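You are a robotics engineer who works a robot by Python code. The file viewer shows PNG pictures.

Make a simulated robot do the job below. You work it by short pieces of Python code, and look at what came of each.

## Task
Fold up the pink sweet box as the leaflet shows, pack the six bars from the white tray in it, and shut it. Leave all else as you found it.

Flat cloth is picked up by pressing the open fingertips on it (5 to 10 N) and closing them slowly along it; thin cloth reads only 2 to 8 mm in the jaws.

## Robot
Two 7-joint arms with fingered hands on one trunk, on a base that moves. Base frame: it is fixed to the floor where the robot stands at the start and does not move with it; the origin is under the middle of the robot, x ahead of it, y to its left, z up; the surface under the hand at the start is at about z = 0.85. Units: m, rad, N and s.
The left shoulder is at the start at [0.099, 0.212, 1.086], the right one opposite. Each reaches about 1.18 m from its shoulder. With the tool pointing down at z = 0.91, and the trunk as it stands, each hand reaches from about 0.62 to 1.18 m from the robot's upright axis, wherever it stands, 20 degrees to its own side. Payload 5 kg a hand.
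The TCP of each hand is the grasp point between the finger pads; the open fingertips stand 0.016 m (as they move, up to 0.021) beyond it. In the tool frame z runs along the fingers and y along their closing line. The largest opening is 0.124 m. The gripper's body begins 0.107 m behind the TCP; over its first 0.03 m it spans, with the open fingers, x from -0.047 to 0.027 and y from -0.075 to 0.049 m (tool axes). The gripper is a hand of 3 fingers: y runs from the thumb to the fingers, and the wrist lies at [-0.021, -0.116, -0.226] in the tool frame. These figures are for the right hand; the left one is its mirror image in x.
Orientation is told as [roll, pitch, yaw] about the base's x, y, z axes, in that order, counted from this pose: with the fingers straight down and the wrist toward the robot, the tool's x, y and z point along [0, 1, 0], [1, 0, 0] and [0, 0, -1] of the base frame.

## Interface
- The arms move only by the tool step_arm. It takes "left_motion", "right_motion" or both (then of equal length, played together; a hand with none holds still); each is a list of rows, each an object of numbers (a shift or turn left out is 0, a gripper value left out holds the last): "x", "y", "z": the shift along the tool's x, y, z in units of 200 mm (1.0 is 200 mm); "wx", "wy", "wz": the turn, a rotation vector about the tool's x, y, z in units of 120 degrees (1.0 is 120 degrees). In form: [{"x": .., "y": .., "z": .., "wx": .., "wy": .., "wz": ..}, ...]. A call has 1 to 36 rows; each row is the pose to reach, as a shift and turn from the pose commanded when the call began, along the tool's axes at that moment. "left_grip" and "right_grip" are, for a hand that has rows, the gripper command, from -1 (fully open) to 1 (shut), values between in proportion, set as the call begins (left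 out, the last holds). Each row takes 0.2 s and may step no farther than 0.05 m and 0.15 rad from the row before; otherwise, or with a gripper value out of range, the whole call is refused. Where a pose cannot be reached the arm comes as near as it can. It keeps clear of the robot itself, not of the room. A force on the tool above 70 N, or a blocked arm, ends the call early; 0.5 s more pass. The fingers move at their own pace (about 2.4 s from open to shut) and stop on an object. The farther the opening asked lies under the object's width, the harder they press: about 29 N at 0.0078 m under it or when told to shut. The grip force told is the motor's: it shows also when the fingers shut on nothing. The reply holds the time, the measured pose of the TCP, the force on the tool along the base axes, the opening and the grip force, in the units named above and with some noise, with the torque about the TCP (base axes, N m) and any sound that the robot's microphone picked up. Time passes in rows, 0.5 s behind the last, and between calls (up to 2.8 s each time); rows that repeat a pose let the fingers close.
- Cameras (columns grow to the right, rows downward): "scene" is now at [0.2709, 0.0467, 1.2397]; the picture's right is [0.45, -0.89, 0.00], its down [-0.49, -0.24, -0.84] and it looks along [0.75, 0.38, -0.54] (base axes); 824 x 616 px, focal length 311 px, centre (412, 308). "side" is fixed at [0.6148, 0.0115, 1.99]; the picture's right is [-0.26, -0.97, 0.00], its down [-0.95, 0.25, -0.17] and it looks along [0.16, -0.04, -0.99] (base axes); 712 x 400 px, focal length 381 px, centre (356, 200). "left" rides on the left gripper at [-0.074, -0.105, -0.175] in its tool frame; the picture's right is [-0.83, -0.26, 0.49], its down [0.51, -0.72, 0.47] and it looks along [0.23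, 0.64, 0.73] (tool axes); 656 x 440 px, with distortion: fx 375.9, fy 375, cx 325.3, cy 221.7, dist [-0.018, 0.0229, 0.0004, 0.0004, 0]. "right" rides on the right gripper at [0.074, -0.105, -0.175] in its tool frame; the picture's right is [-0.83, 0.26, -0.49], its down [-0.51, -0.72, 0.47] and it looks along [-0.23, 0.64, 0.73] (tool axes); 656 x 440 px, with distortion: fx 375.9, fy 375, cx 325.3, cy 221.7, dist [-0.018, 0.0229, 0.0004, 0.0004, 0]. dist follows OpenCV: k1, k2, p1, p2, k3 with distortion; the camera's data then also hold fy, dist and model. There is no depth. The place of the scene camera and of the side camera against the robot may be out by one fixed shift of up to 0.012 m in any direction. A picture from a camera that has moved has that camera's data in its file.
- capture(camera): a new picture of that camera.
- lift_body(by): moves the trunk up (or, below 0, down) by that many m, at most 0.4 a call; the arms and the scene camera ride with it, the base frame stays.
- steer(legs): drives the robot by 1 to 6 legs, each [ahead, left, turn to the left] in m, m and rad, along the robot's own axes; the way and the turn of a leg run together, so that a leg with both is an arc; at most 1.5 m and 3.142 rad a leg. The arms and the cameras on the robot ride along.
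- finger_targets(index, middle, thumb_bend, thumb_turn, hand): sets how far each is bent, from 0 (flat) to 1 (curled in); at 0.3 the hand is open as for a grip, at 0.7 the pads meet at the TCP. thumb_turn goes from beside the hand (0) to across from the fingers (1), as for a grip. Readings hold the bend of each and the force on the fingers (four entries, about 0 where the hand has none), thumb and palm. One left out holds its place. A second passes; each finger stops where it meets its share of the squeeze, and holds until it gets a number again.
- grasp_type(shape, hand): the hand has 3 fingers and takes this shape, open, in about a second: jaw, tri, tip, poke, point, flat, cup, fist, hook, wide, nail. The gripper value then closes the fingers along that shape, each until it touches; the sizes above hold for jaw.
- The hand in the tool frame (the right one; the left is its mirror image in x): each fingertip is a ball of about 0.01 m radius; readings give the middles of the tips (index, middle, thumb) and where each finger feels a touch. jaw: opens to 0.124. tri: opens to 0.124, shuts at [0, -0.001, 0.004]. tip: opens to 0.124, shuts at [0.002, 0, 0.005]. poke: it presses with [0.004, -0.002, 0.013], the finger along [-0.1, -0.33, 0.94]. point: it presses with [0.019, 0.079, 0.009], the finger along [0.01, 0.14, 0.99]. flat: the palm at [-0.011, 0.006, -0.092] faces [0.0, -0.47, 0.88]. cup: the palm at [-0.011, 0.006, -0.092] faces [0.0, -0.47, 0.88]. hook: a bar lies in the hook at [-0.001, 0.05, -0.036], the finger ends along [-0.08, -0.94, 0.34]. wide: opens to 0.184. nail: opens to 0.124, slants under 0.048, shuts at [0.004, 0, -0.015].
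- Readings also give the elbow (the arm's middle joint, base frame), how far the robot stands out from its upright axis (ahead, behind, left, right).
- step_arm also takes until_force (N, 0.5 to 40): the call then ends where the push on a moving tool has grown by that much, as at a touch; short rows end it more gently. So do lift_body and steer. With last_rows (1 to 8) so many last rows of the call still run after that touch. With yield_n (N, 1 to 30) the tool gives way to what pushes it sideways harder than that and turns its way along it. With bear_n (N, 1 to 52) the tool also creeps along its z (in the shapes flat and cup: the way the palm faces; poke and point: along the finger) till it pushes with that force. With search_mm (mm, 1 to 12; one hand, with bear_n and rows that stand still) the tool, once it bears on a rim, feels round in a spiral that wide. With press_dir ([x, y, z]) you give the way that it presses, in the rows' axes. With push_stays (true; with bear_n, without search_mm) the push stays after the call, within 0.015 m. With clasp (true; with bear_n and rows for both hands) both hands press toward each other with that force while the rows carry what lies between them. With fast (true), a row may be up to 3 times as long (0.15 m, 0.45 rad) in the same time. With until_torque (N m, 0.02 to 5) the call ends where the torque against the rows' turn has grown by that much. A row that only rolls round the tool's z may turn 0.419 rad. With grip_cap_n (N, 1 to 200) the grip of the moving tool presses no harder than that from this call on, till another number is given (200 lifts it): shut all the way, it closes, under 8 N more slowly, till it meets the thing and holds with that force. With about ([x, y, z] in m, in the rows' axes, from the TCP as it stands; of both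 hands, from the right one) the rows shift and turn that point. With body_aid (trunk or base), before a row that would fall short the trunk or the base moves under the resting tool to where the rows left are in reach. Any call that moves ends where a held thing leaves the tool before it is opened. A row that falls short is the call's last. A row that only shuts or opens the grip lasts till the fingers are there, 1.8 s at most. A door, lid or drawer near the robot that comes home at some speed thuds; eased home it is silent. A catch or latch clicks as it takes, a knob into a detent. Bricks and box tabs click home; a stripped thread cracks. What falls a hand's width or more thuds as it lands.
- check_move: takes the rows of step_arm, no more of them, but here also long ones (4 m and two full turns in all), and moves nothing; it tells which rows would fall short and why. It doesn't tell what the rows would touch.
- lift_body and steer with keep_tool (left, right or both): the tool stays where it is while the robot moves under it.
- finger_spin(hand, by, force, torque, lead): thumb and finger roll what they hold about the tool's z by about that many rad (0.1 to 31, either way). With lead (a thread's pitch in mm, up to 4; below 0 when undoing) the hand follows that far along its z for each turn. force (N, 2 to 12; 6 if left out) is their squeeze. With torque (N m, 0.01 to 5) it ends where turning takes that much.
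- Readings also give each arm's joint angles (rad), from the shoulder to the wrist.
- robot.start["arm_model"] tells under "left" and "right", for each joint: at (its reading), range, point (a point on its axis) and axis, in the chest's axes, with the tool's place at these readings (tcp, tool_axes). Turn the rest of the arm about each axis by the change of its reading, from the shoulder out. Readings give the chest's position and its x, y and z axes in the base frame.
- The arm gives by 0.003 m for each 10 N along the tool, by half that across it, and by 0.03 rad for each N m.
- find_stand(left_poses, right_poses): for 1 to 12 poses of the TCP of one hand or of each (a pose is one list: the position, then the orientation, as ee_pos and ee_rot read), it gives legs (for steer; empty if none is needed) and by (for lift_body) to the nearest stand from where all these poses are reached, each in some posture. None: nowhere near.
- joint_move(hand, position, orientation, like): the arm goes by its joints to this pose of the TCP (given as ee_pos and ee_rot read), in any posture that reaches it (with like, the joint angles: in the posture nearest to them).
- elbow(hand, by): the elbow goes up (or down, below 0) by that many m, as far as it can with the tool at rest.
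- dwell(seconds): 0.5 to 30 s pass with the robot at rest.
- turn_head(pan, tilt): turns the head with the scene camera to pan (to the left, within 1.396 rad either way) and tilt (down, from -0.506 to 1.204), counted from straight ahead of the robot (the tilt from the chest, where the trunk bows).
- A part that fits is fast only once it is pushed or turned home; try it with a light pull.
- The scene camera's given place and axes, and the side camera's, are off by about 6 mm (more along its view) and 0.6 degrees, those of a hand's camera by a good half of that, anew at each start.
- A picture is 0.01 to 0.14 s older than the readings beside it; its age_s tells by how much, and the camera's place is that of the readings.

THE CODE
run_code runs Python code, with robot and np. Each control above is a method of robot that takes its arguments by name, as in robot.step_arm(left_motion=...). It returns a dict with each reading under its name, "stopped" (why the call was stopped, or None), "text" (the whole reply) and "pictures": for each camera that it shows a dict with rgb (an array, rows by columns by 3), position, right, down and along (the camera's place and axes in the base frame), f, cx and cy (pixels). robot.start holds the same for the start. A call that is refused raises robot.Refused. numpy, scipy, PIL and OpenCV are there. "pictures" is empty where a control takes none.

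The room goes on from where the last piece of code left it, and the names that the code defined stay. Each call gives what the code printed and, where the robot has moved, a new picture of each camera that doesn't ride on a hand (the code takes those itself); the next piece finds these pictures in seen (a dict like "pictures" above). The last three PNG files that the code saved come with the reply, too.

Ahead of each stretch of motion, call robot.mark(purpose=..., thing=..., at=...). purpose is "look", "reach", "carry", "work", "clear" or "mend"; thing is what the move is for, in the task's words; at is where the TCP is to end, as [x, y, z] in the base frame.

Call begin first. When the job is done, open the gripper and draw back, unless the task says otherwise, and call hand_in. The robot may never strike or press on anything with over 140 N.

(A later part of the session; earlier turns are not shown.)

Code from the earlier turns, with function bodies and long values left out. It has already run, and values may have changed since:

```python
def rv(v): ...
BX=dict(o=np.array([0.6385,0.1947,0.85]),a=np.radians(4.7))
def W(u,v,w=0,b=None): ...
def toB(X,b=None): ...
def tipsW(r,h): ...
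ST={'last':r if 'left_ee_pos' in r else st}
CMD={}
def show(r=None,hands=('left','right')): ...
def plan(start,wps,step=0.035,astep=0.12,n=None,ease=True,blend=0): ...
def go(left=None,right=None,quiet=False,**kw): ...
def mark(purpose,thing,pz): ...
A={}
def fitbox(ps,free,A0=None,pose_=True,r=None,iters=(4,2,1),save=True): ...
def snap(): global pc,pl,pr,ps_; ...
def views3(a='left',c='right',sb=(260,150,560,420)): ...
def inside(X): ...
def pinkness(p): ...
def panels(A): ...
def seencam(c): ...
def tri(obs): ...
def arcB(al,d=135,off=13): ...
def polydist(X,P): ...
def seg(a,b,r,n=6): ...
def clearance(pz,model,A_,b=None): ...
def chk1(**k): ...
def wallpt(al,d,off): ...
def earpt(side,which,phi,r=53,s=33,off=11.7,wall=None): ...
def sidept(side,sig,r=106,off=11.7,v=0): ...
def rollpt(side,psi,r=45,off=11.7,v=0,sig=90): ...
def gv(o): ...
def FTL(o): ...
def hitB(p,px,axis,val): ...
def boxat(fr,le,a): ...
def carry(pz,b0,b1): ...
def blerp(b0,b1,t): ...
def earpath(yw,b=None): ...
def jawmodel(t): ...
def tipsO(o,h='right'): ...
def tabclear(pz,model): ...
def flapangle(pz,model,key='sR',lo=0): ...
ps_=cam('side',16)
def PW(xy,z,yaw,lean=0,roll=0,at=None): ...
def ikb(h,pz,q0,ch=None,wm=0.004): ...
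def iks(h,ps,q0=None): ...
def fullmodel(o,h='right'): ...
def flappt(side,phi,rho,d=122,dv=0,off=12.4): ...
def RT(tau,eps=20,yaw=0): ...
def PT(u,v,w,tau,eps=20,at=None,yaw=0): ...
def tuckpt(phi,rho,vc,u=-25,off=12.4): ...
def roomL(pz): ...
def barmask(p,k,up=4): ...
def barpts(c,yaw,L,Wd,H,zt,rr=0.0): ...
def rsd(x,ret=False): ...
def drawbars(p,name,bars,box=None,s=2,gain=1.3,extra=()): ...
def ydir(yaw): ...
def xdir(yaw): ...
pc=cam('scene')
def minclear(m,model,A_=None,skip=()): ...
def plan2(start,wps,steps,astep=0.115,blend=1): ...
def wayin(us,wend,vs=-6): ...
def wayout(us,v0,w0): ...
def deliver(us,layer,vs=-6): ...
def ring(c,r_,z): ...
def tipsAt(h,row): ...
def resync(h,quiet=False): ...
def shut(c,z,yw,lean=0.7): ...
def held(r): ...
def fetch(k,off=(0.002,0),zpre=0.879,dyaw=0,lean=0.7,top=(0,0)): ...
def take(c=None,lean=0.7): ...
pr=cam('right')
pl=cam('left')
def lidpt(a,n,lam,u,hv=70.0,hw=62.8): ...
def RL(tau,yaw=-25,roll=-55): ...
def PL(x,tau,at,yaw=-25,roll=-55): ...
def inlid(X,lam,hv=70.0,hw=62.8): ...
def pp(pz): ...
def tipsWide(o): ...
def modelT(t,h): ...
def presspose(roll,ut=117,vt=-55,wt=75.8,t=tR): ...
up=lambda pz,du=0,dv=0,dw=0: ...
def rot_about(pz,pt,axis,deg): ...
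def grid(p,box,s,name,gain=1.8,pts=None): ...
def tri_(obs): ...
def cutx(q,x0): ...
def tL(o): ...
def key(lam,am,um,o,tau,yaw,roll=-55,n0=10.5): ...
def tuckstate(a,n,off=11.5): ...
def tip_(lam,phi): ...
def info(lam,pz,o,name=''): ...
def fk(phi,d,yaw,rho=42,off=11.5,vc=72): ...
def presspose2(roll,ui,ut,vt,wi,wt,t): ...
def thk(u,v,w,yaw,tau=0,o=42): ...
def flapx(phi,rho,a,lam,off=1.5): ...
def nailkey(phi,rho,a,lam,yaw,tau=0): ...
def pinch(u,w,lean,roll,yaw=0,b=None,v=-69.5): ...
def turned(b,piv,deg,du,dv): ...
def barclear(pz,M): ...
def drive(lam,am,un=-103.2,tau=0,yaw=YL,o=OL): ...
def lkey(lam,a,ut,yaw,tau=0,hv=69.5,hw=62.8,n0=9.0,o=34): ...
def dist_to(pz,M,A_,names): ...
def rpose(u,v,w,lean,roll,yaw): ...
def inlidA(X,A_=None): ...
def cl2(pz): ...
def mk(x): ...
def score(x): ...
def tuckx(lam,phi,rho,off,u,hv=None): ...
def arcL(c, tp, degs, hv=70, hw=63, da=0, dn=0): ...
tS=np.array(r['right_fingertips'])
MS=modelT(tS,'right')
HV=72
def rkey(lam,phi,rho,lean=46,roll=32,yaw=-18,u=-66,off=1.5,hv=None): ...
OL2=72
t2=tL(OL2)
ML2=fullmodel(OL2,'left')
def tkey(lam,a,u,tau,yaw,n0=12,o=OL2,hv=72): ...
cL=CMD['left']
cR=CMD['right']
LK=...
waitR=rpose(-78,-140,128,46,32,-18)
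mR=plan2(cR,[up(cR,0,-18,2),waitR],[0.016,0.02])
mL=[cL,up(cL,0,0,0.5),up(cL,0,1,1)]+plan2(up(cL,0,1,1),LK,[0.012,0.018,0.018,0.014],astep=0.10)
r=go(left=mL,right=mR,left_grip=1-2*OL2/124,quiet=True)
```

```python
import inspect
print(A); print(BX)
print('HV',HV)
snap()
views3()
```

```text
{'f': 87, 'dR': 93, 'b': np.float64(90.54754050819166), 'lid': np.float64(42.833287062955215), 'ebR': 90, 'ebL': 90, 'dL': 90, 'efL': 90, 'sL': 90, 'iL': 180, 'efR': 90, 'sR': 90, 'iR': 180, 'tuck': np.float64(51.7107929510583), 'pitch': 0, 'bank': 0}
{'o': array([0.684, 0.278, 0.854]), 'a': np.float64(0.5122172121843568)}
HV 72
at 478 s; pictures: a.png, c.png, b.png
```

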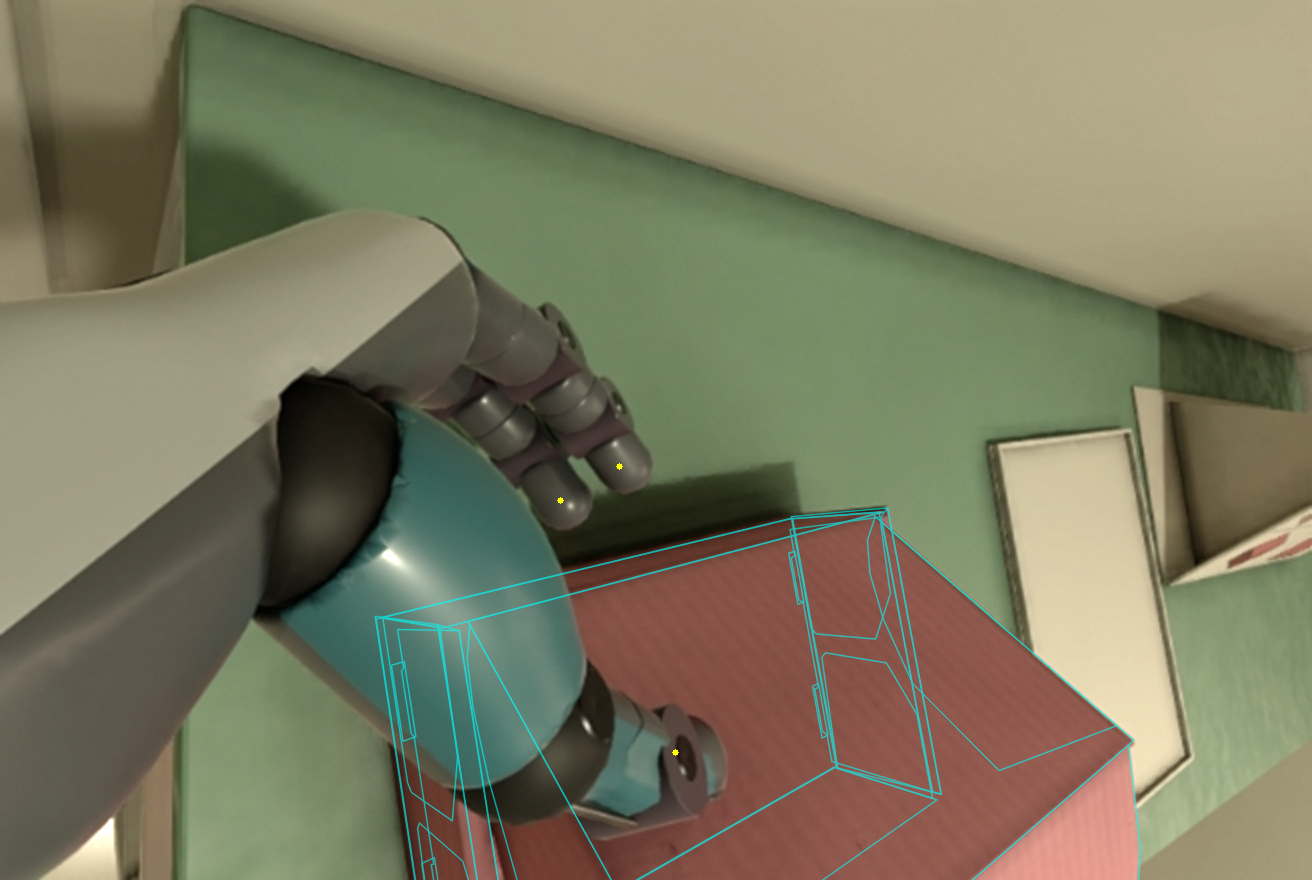

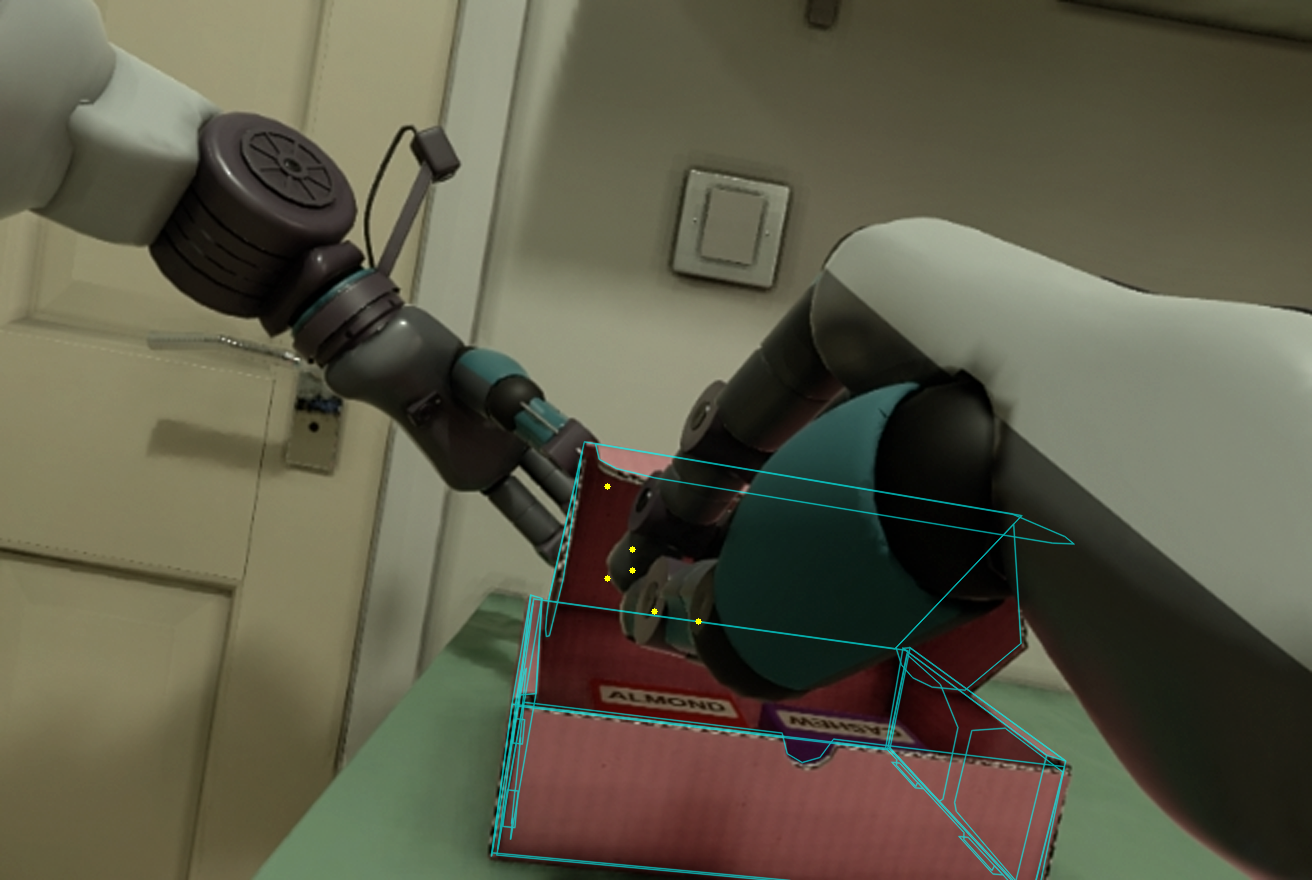

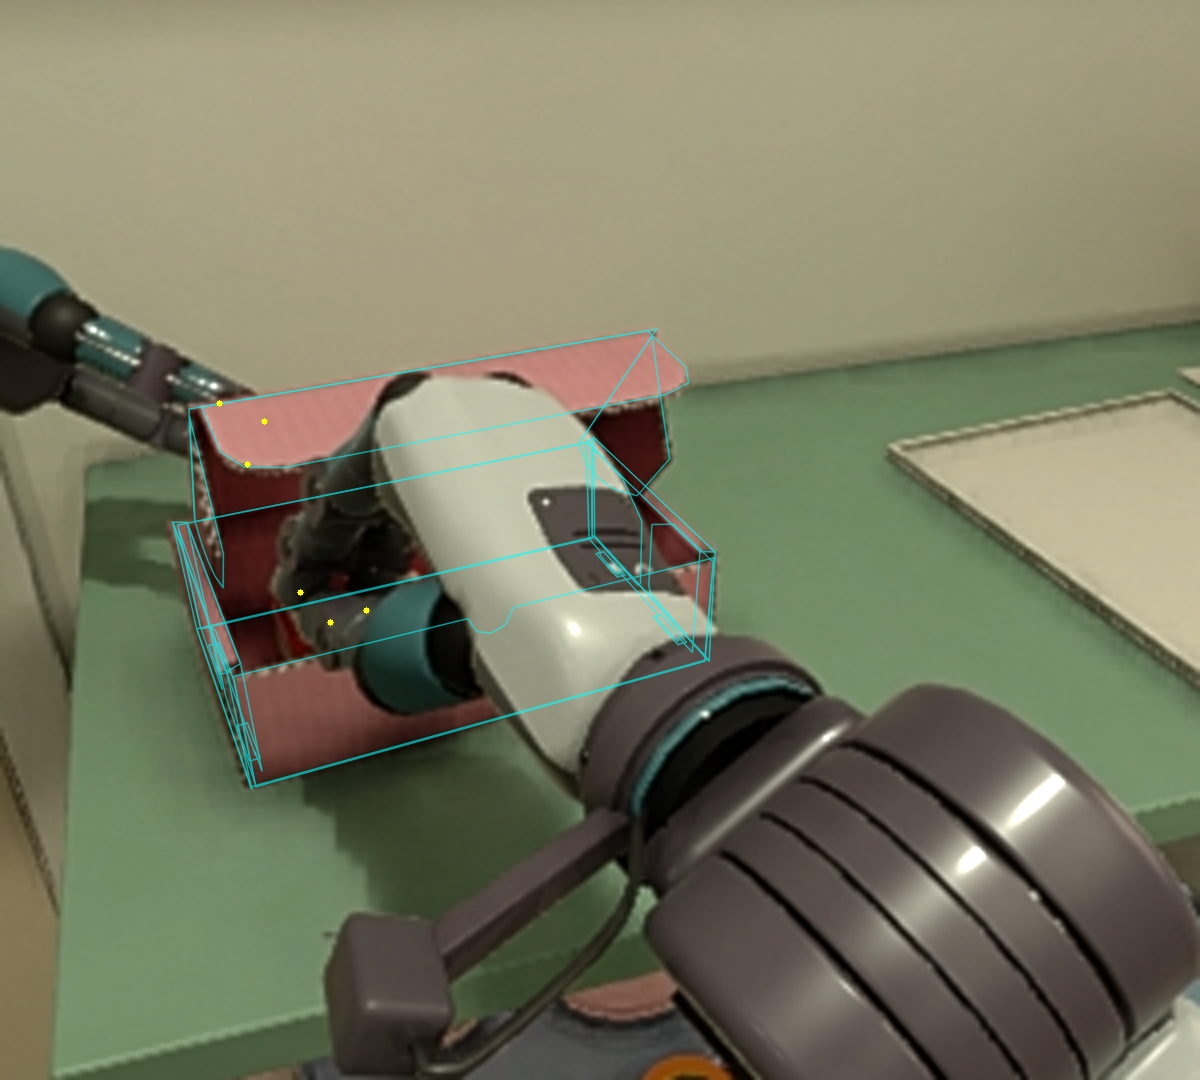

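```python
show()
resync('left'); resync('right')
print('OL2',OL2,'t2',t2)
print(inlidA(tipsW(ST['last'],'left')[2]))
print('lid',panels(A)['lid'].round(1))
for lam,a in ((43,78),(50,76),(55,75),(59,74),(64,74),(70,74)):
    pz=tkey(lam,a,-84,-35,-14,n0=11.5,hv=70)
    T=toB(pz[0]+t2@pz[1].T)
    A2=dict(A,lid=lam)
    print(lam,T.round(1).tolist(),{k:dist_to(pz,{k:ML2[k]},A2,['b','lid']) for k in ML2},roomL(pz))
print(ML2.keys(), MS.keys())
```

```text
t 477.5 stopped: None
left B [-77.5  72.9 112.8] ylr [-18.1 -33.9 -64.6] F(B) [-0.3 -0.3  0.1] open 0.0727 grip 0.1 jaw q [-0.51  2.19  0.98  1.61  2.51 -0.62  0.94]
    tipsB [[-56.8, 108.8, 91.7], [-70.1, 101.1, 72.9], [-86.2, 34.0, 137.1]] ff [0.0, 0.1, 0.0, 0.1, 0.1, 0.0]
right B [ -81.2 -140.9  127.9] ylr [-18.9  46.   31.8] F(B) [-0.6  0.7  0.7] open 0.0 grip 27.9 wide q [ 1.12  0.28 -0.61  2.43  0.08 -1.14  0.83]
    tipsB [[-89.7, -132.9, 132.6], [-68.0, -136.6, 121.4], [-82.9, -143.0, 124.1]] ff [0.0, 0.0, 0.1, 0.0, 0.1, 0.1]
  > left joints allow a turn about the tool's z of: [0.873, -1.745]
  > right joints allow a turn about the tool's z of: [1.396, -1.222]
left cmd [-76.8  72.2 113.2] [-18.  -33.8 -64.6] meas [-77.5  72.9 112.8] [-18.1 -33.9 -64.6]
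right cmd [ -80.8 -140.4  128.1] [-19.  46.  32.] meas [ -81.2 -140.9  127.9] [-18.9  46.   31.8]
OL2 72 t2 [[-0.009  0.045  0.005]
 [ 0.016  0.045  0.004]
 [ 0.    -0.047  0.004]]
[-86.2  77.2  25.4]
lid [[-104.9   68.5   63.5]
 [ 104.9   68.5   63.5]
 [ 104.9  -24.1  161.5]
 [-104.9  -24.1  161.5]]
43 [[-56.1, 101.3, 82.7], [-70.5, 93.0, 64.7], [-84.0, 25.2, 128.2]] {'idx': (27.2, 'idx', 'b'), 'mid': (13.3, 'mid', 'b'), 'th': (0.7, 'th', 'lid'), 'palm': (68.4, 'palm', 'b'), 'wrist': (99, '', ''), 'cam': (99, '', '')} (np.float64(136.45095379465033), 'palm')
50 [[-56.1, 95.2, 75.5], [-70.5, 87.0, 57.5], [-84.0, 19.2, 121.0]] {'idx': (18.6, 'idx', 'lid'), 'mid': (7.2, 'mid', 'b'), 'th': (0.5, 'th', 'lid'), 'palm': (60.6, 'palm', 'b'), 'wrist': (99, '', ''), 'cam': (99, '', '')} (np.float64(142.44330186753484), 'palm')
55 [[-56.1, 91.2, 70.3], [-70.5, 83.0, 52.2], [-84.0, 15.2, 115.7]] {'idx': (13.1, 'idx', 'lid'), 'mid': (3.1, 'mid', 'b'), 'th': (0.3, 'th', 'lid'), 'palm': (55.4, 'palm', 'b'), 'wrist': (99, '', ''), 'cam': (99, '', '')} (np.float64(146.42326805609923), 'palm')
59 [[-56.1, 88.5, 65.8], [-70.5, 80.3, 47.8], [-84.0, 12.5, 111.3]] {'idx': (9.6, 'idx', 'lid'), 'mid': (0.4, 'mid', 'b'), 'th': (0.2, 'th', 'lid'), 'palm': (51.8, 'palm', 'b'), 'wrist': (99, '', ''), 'cam': (99, '', '')} (np.float64(149.06851104664344), 'palm')
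64 [[-56.1, 84.6, 60.6], [-70.5, 76.4, 42.6], [-84.0, 8.5, 106.1]] {'idx': (5.5, 'idx', 'b'), 'mid': (-3.6, 'mid', 'b'), 'th': (0.0, 'th', 'lid'), 'palm': (47.1, 'palm', 'b'), 'wrist': (99, '', ''), 'cam': (99, '', '')} (np.float64(152.99799040487994), 'palm')
70 [[-56.1, 80.5, 54.0], [-70.5, 72.2, 35.9], [-84.0, 4.4, 99.4]] {'idx': (1.3, 'idx', 'b'), 'mid': (-7.8, 'mid', 'b'), 'th': (-0.2, 'th', 'lid'), 'palm': (42.3, 'palm', 'b'), 'wrist': (99, '', ''), 'cam': (99, '', '')} (np.float64(157.09853410064352), 'palm')
dict_keys(['idx', 'mid', 'th', 'palm', 'wrist', 'cam']) dict_keys(['idx', 'mid', 'th', 'palm', 'wrist', 'cam'])
at 478 s; pictures: scene, side
```

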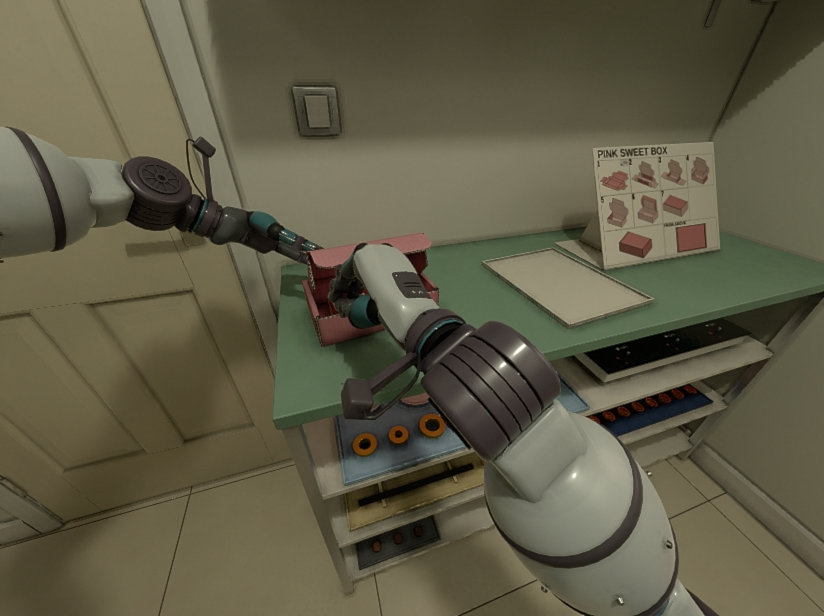

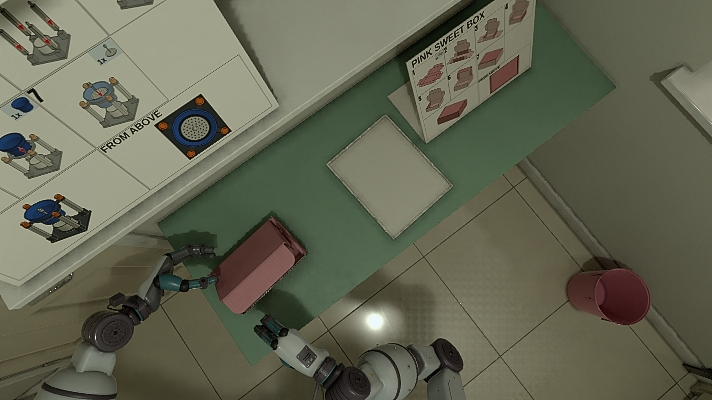

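```python
for lam in (43,50,55,59):
    print(lam,dist_to(CMD['right'],MS,dict(A,lid=lam),['tuck','lid']))
wps=[tkey(lam,a,-84,-35,-14,n0=11.5,hv=70) for lam,a in ((43,78),(50,76),(55,75),(59,74))]
pl_=plan2(CMD['left'],wps,[0.008,0.005,0.004,0.003],blend=1)
pl_+= [pl_[-1]]*1
print(len(pl_),chk1(left=pl_))
mark('work','lid of the pink sweet box',wps[-1])
r=go(left=pl_)
snap()
res=fitbox([pc,ps_,pr,pl],['x','y','a','lid','tuck','b'],iters=(4,2,1)) if False else None
A['lid']=59
views3()
```

```text
43 (42.7, 'mid', 'tuck')
50 (30.0, 'idx', 'tuck')
55 (25.5, 'mid', 'tuck')
59 (23.9, 'mid', 'tuck')
9 every row is in reach
t 479.8 stopped: None
left B [-76.5  52.3  86.9] ylr [-17.  -34.2 -64.7] F(B) [0.2 0.6 2.8] open 0.0715 grip 0.0 jaw q [-0.51  2.17  0.94  1.69  2.48 -0.53  0.98]
    tipsB [[-56.5, 88.5, 65.7], [-69.7, 80.4, 46.9], [-85.3, 14.1, 112.8]] ff [0.1, 0.0, 0.0, 0.1, 2.3, 0.0]
  > left_touch: [-, -, [0.0067, -0.0507, 0.0152]]
  > left joints allow a turn about the tool's z of: [0.698, -2.094]
at 480 s; pictures: scene, side, a.png, c.png, b.png
```

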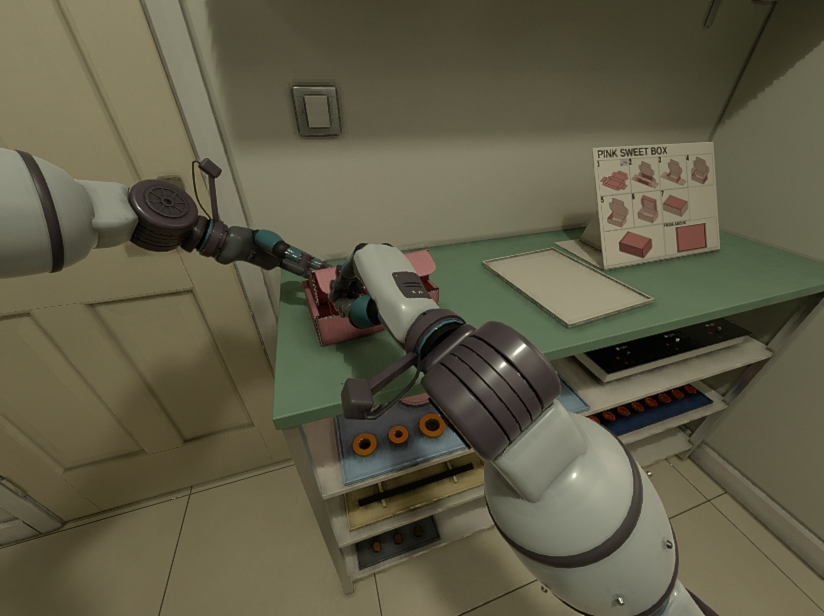

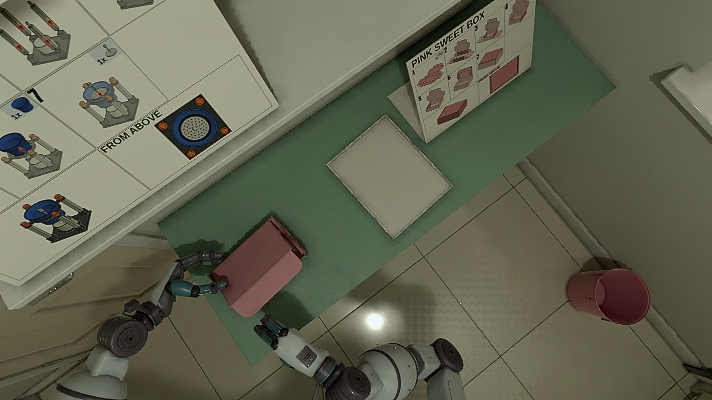

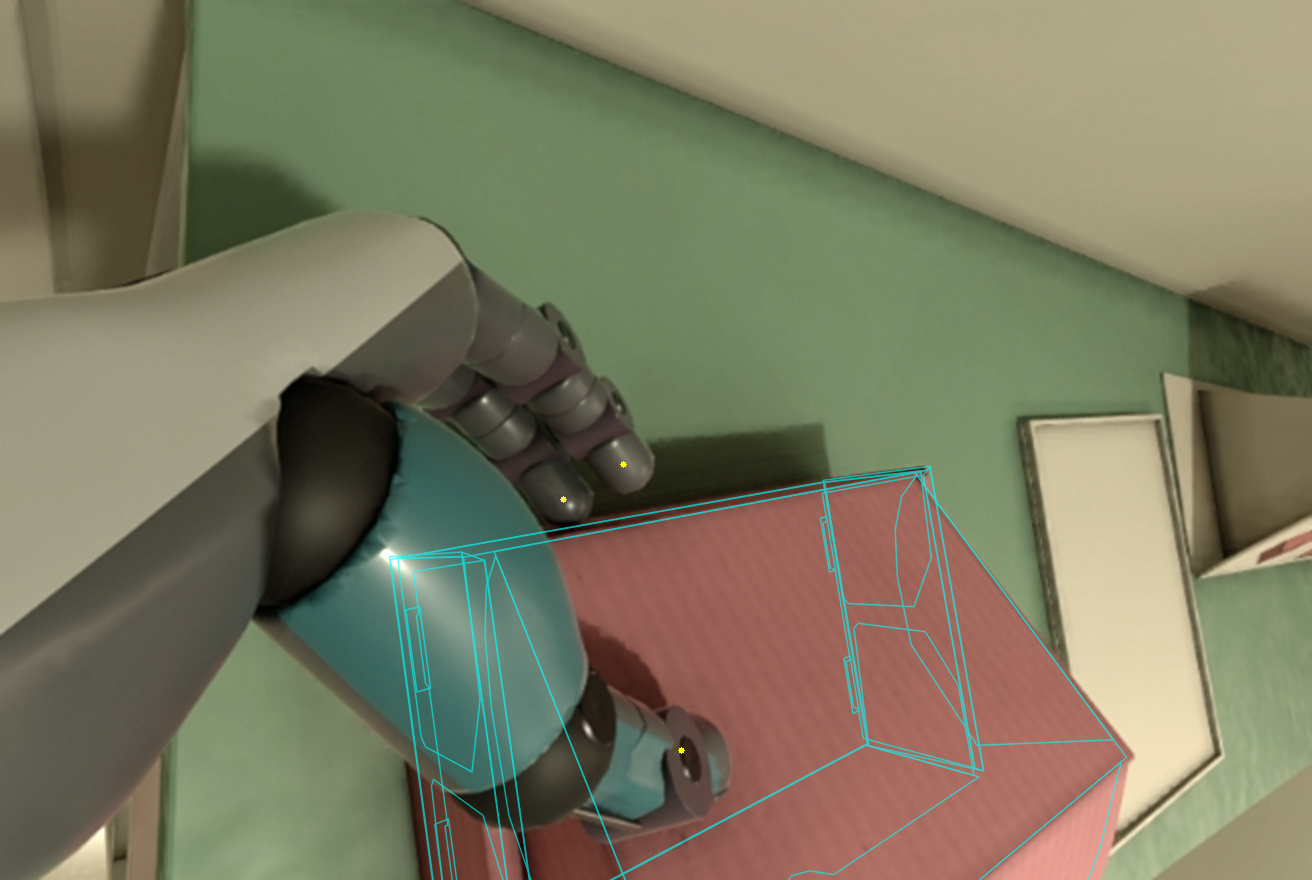

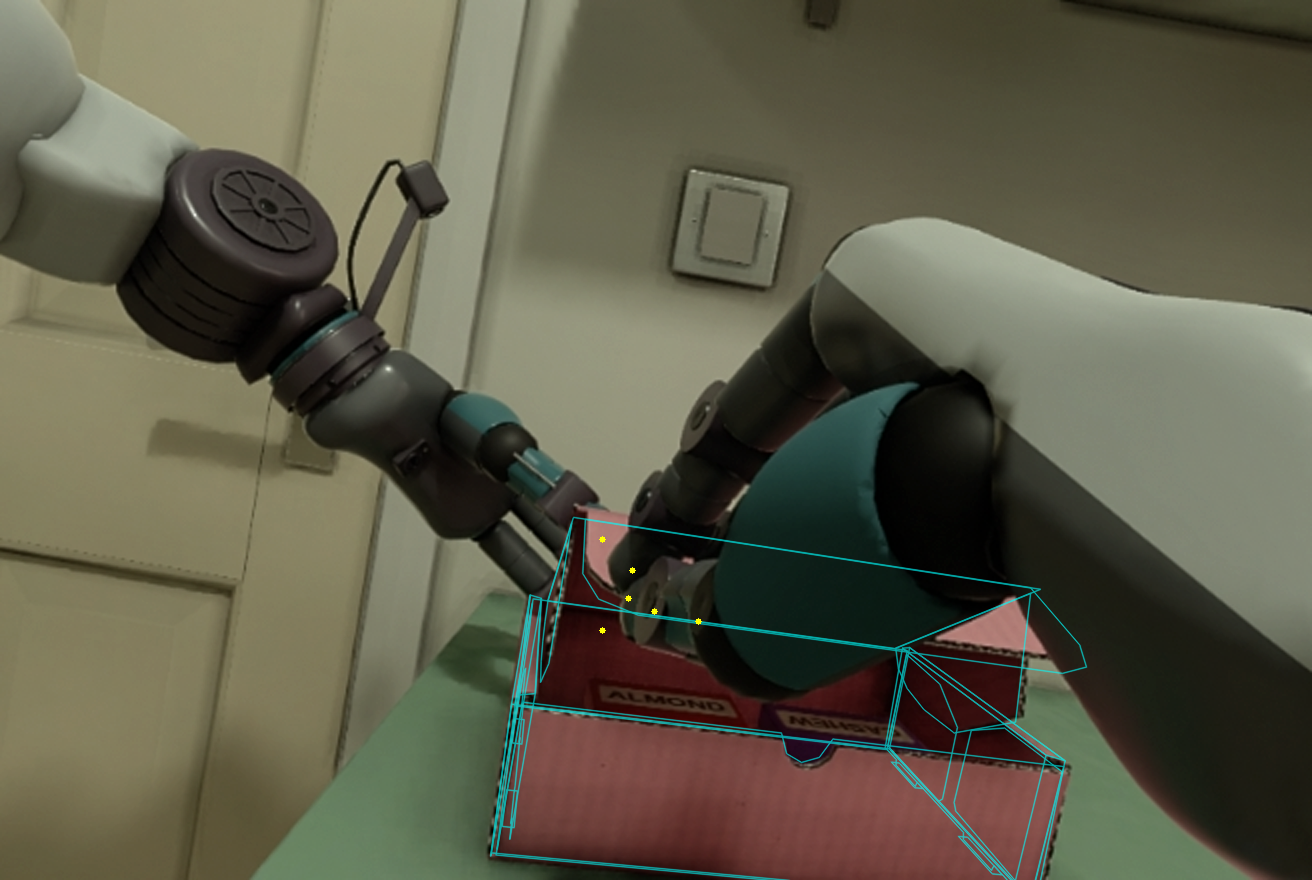

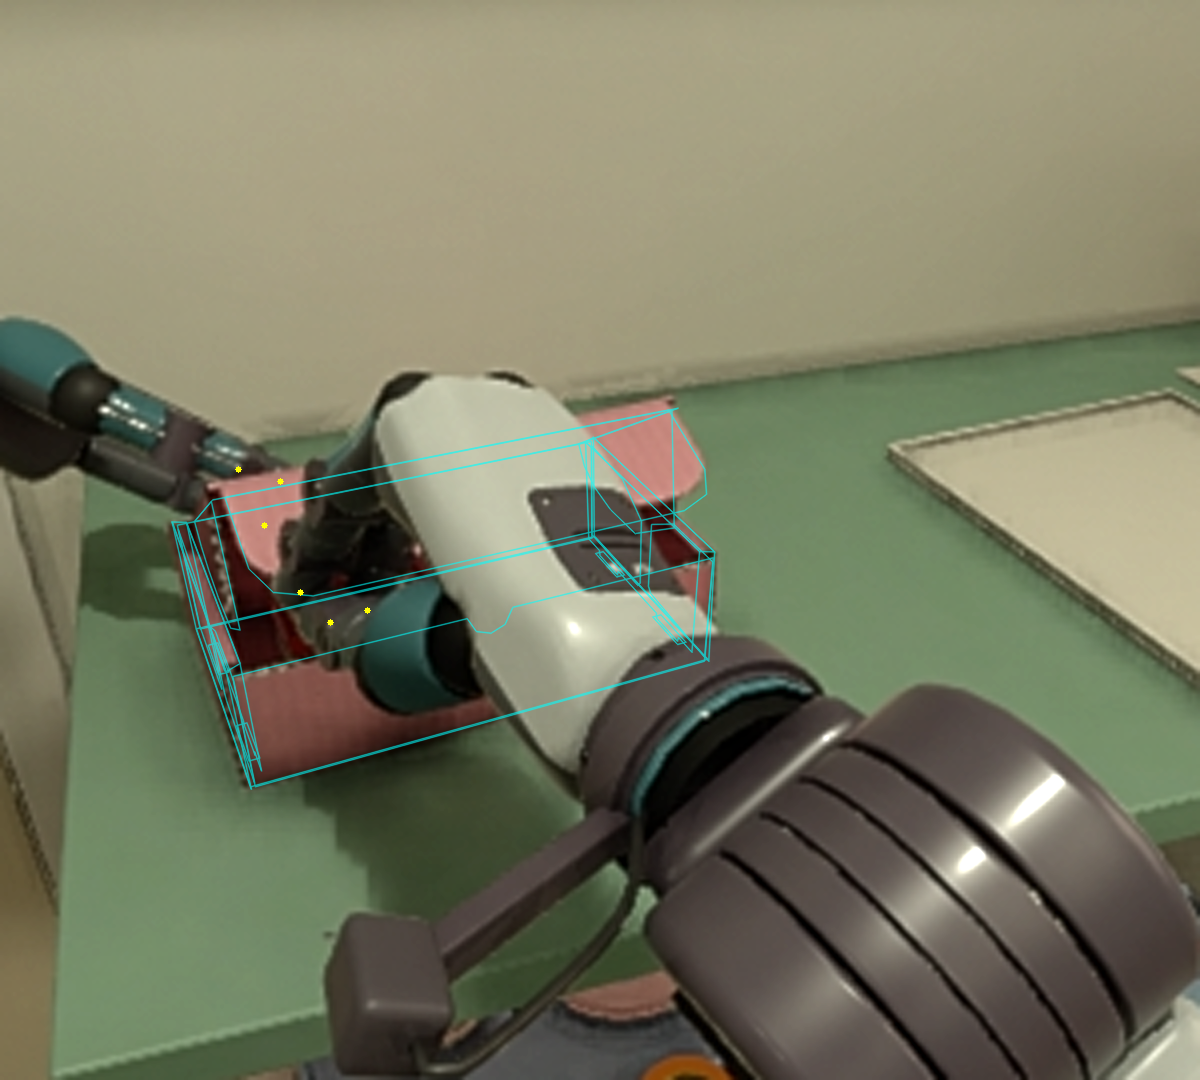

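```python
A['lid']=56; A['tuck']=49
print(fitbox([pc,ps_,pr,pl],['lid','tuck','b'],iters=(4,2,1)))
print(A,BX)
print('lid',panels(A)['lid'].round(1)); print('tuck',panels(A)['tuck'].round(1))
print(inlidA(tipsW(ST['last'],'left')[2]))
views3()
```

```text
shift [-0.6 -1.1] turn -0.12 {'lid': 59.0, 'tuck': 51.0, 'b': 88.9} info [2.68 2.44 1.29 3.79 0.91 4.47]
({'o': array([0.682, 0.278, 0.854]), 'a': np.float64(0.5101745034589212)}, {'f': 87, 'dR': 93, 'b': np.float64(88.8602169379439), 'lid': np.float64(58.962506627436845), 'ebR': 90, 'ebL': 90, 'dL': 90, 'efL': 90, 'sL': 90, 'iL': 180, 'efR': 90, 'sR': 90, 'iR': 180, 'tuck': np.float64(50.991079466280866), 'pitch': 0, 'bank': 0})
{'f': 87, 'dR': 93, 'b': np.float64(88.8602169379439), 'lid': np.float64(58.962506627436845), 'ebR': 90, 'ebL': 90, 'dL': 90, 'efL': 90, 'sL': 90, 'iL': 180, 'efR': 90, 'sR': 90, 'iR': 180, 'tuck': np.float64(50.991079466280866), 'pitch': 0, 'bank': 0} {'o': array([0.682, 0.278, 0.854]), 'a': np.float64(0.5101745034589212)}
lid [[-104.9   70.4   63.5]
 [ 104.9   70.4   63.5]
 [ 104.9  -43.7  135.3]
 [-104.9  -43.7  135.3]]
tuck [[-100.   -43.7  135.3]
 [ 100.   -43.7  135.3]
 [ 100.   -79.9  123. ]
 [  94.1  -92.9  118.6]
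 [  80.4  -98.5  116.7]
 [ -80.4  -98.5  116.7]
 [ -94.1  -92.9  118.6]
 [-100.   -79.9  123. ]]
[-84.8  73.1  12.3]
at 480 s; pictures: a.png, c.png, b.png
```

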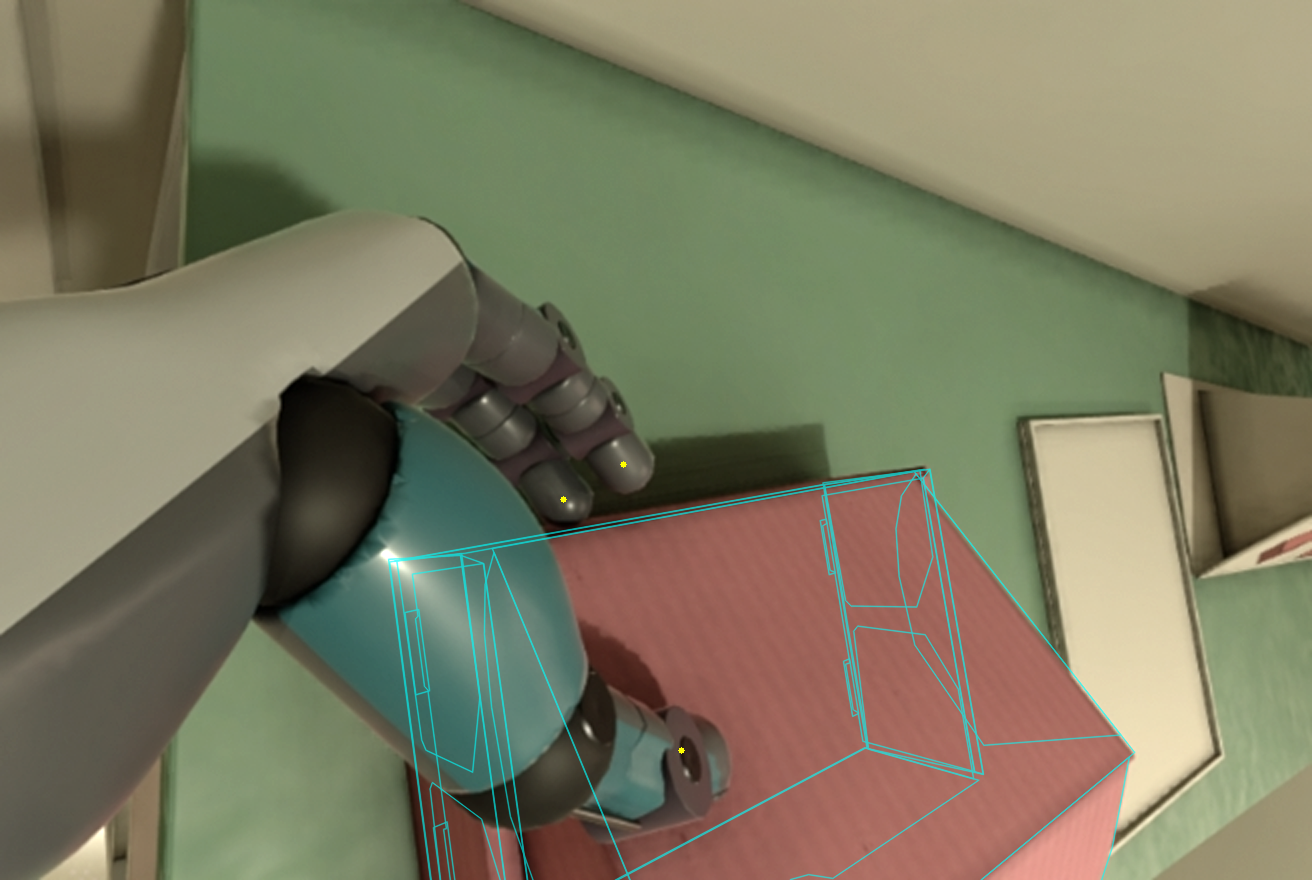

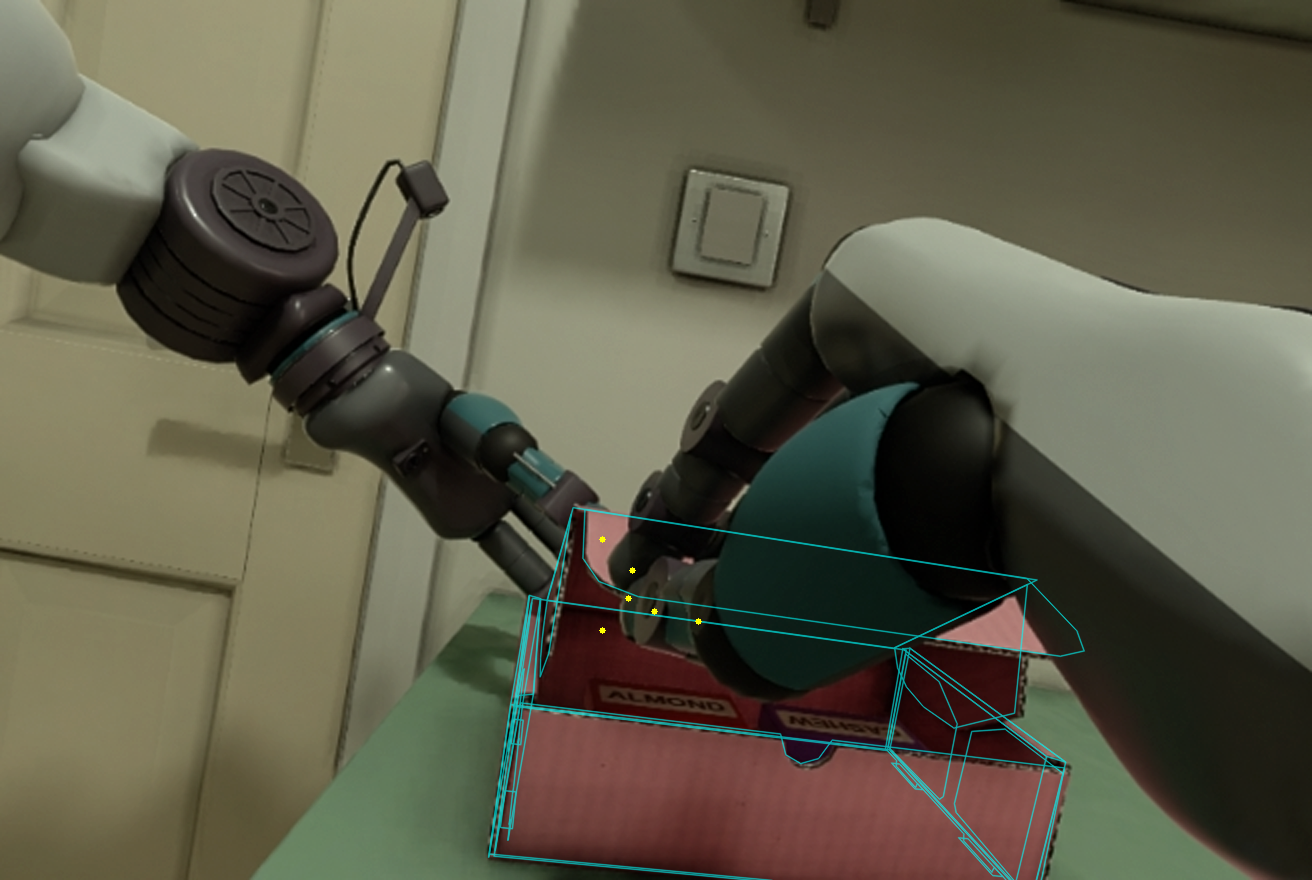

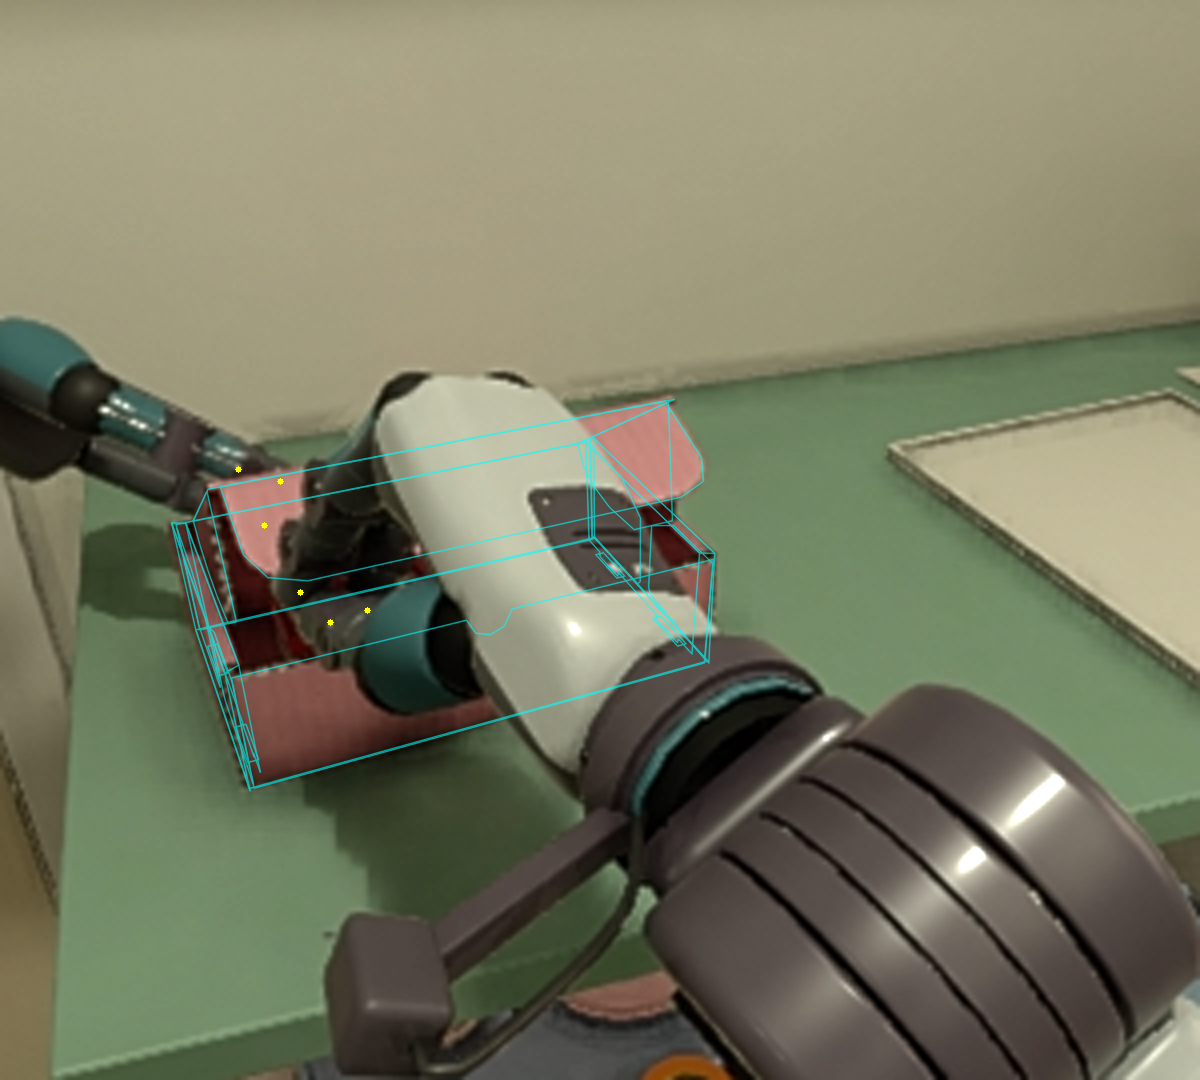

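```python
HV=70.8
resync('right'); resync('left'); show()
lam=58
for phi,rho,off in ((51,48,9),(52,46,2),(60,45,1.5),(70,45,1.5),(80,45,1.5),(90,45,1.5),(98,45,1.5),(105,45,1.5)):
    pz=rkey(lam,phi,rho,off=off)
    A2=dict(A,lid=lam+90-A['b'],tuck=phi)
    print(phi,toB(pz[0]+tS@pz[1].T).round(1).tolist(),{k:dist_to(pz,{k:MS[k]},A2,['tuck'])[0] for k in ('idx','mid','th','palm')},dist_to(pz,MS,A2,['f','sL','iL','lid','dL']),panels(A2)['tuck'][4].round(1))
```

```text
right cmd [ -80.  -139.5  128.1] [-18.9  46.   32. ] meas [ -80.1 -140.   127.9] [-18.8  46.   31.8]
left cmd [-75.6  52.7  86.7] [-16.8 -33.8 -64.6] meas [-76.   53.2  86.9] [-16.9 -34.2 -64.7]
t 479.8 stopped: None
left B [-76.   53.2  86.9] ylr [-16.9 -34.2 -64.7] F(B) [0.2 0.6 2.8] open 0.0715 grip 0.0 jaw q [-0.51  2.17  0.94  1.69  2.48 -0.53  0.98]
    tipsB [[-56.1, 89.4, 65.7], [-69.3, 81.3, 46.9], [-84.8, 15.0, 112.8]] ff [0.1, 0.0, 0.0, 0.1, 2.3, 0.0]
right B [ -80.1 -140.   127.9] ylr [-18.8  46.   31.8] F(B) [-1.2  0.2  0.2] open 0.0 grip 28.4 wide q [ 1.12  0.28 -0.61  2.43  0.08 -1.14  0.83]
    tipsB [[-88.6, -132.1, 132.6], [-66.9, -135.7, 121.4], [-81.7, -142.2, 124.1]] ff [0.1, 0.1, 0.0, 0.0, 0.1, 0.0]
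  > left_touch: [-, -, [0.0067, -0.0507, 0.0152]]
  > left joints allow a turn about the tool's z of: [0.698, -2.094]
51 [[-85.1, -97.1, 146.3], [-63.8, -99.2, 136.4], [-78.2, -107.0, 137.8]] {'idx': 16.5, 'mid': 7.8, 'th': 10.7, 'palm': 95.2} (42.8, 'idx', 'lid') [ 80.4 -98.7 116.1]
52 [[-85.1, -92.7, 139.5], [-63.8, -94.8, 129.7], [-78.2, -102.7, 131.0]] {'idx': 9.5, 'mid': 0.9, 'th': 3.9, 'palm': 88.2} (37.5, 'idx', 'lid') [ 80.4 -98.3 115.2]
60 [[-85.1, -89.9, 133.3], [-63.8, -92.0, 123.4], [-78.2, -99.9, 124.8]] {'idx': 8.6, 'mid': 0.9, 'th': 4.7, 'palm': 89.4} (34.5, 'idx', 'lid') [ 80.4 -95.  107.8]
70 [[-85.1, -86.6, 126.1], [-63.8, -88.7, 116.2], [-78.2, -96.6, 117.6]] {'idx': 7.8, 'mid': 1.3, 'th': 6.2, 'palm': 90.0} (32.1, 'idx', 'lid') [ 80.4 -89.5  99.4]
80 [[-85.1, -82.1, 119.5], [-63.8, -84.2, 109.7], [-78.2, -92.1, 111.0]] {'idx': 6.5, 'mid': 1.5, 'th': 7.2, 'palm': 87.4} (29.7, 'mid', 'lid') [ 80.4 -82.7  92. ]
90 [[-85.1, -76.6, 113.9], [-63.8, -78.7, 104.0], [-78.2, -86.5, 105.4]] {'idx': 5.0, 'mid': 1.5, 'th': 7.9, 'palm': 81.6} (24.2, 'mid', 'lid') [ 80.4 -74.6  85.9]
98 [[-85.1, -71.5, 110.1], [-63.8, -73.6, 100.3], [-78.2, -81.4, 101.6]] {'idx': 3.5, 'mid': 1.4, 'th': 8.1, 'palm': 75.4} (19.6, 'mid', 'lid') [ 80.4 -67.5  82.1]
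105 [[-85.1, -66.6, 107.4], [-63.8, -68.7, 97.6], [-78.2, -76.6, 98.9]] {'idx': 2.1, 'mid': 1.2, 'th': 8.1, 'palm': 69.8} (15.6, 'mid', 'lid') [ 80.4 -60.9  79.6]
at 480 s; pictures: scene, side
```

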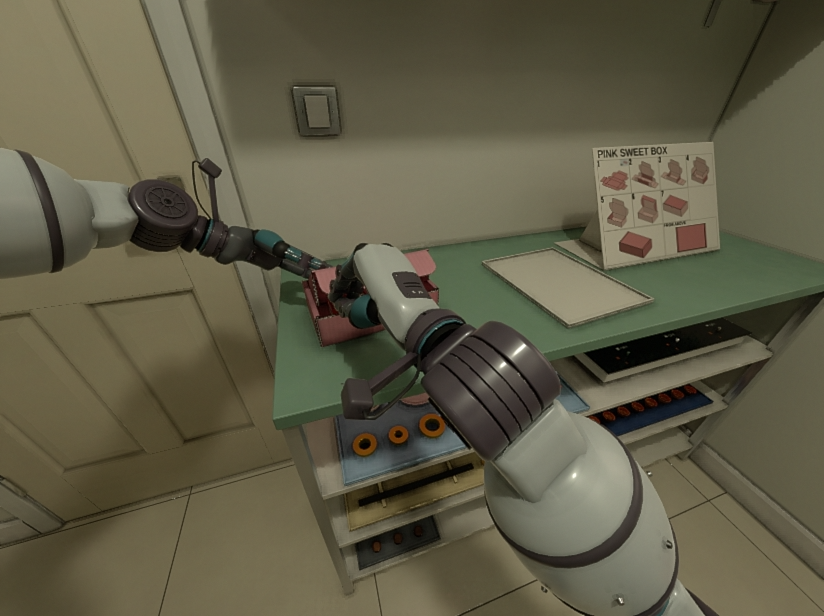

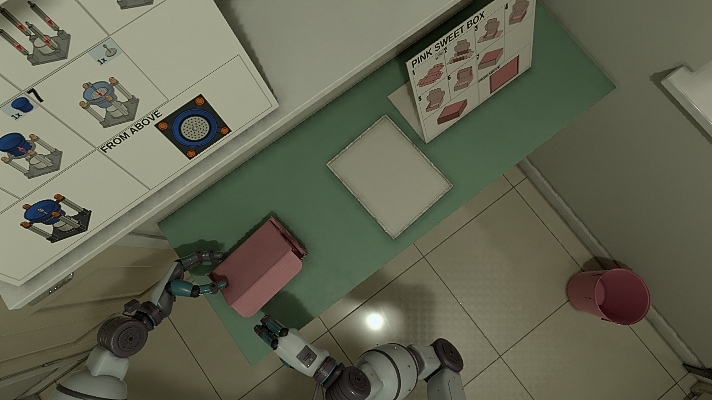

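```python
lam=58
w0=up(rkey(lam,51,48,off=9),dv=-14,dw=-1)
wps=[w0,rkey(lam,51,47,off=7)]+[rkey(lam,phi,rho,off=1.0) for phi,rho in ((54,46),(60,45),(70,45),(80,45),(90,45),(98,45),(106,45))]
pr_=plan2(CMD['right'],wps,[0.012,0.009,0.005,0.004,0.004,0.004,0.004,0.0035,0.003],blend=1)
print(len(pr_),chk1(right=pr_))
print([dist_to(p,MS,A,['tuck'])[0] for p in pr_[:8]])
mark('work','tuck flap of the pink sweet box',wps[-1])
r=go(right=pr_+[pr_[-1]],quiet=True); show()
snap()
A['tuck']=104
fitbox([pc,ps_,pr,pl],['lid','tuck','b'],iters=(4,2,1))
print('lid',panels(A)['lid'].round(1)); print('tuck tip',panels(A)['tuck'][4].round(1))
views3()
```

```text
18 every row is in reach
[19.2, 13.6, 9.3, 6.2, 2.1, -2.3, -6.4, -10.3]
t 484.2 stopped: None
left B [-76.1  53.5  86.6] ylr [-16.9 -33.7 -64.6] F(B) [-0.1  2.2 -1.3] open 0.0732 grip 0.0 jaw q [-0.51  2.17  0.94  1.69  2.47 -0.53  0.98]
    tipsB [[-56.1, 89.8, 65.7], [-69.3, 82.6, 47.4], [-85.0, 14.1, 111.9]] ff [0.0, 2.6, 0.1, 0.0, 0.1, 0.0]
right B [-77.3 -75.1 103.7] ylr [-18.1  46.1  31.9] F(B) [-0.2 -4.7  2. ] open 0.0 grip 28.3 wide q [ 1.14  0.26 -0.63  2.26  0.09 -1.    0.81]
    tipsB [[-85.9, -67.3, 108.4], [-63.4, -71.8, 97.8], [-78.9, -77.3, 99.9]] ff [0.1, 0.0, 0.0, 0.0, 0.0, 0.1]
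  > left_touch: [-, [0.0197, 0.0438, 0.013], -]
  > right joints allow a turn about the tool's z of: [1.571, -1.222]
shift [0.7 4.2] turn -0.56 {'lid': 58.5, 'tuck': 98.5, 'b': 92.0} info [2.87 2.62 1.4  3.23 0.14 3.82]
lid [[-104.9   66.9   63.5]
 [ 104.9   66.9   63.5]
 [ 104.9  -50.5  129.7]
 [-104.9  -50.5  129.7]]
tuck tip [ 80.4 -71.2  75.7]
at 484 s; pictures: scene, side, a.png, c.png, b.png
```

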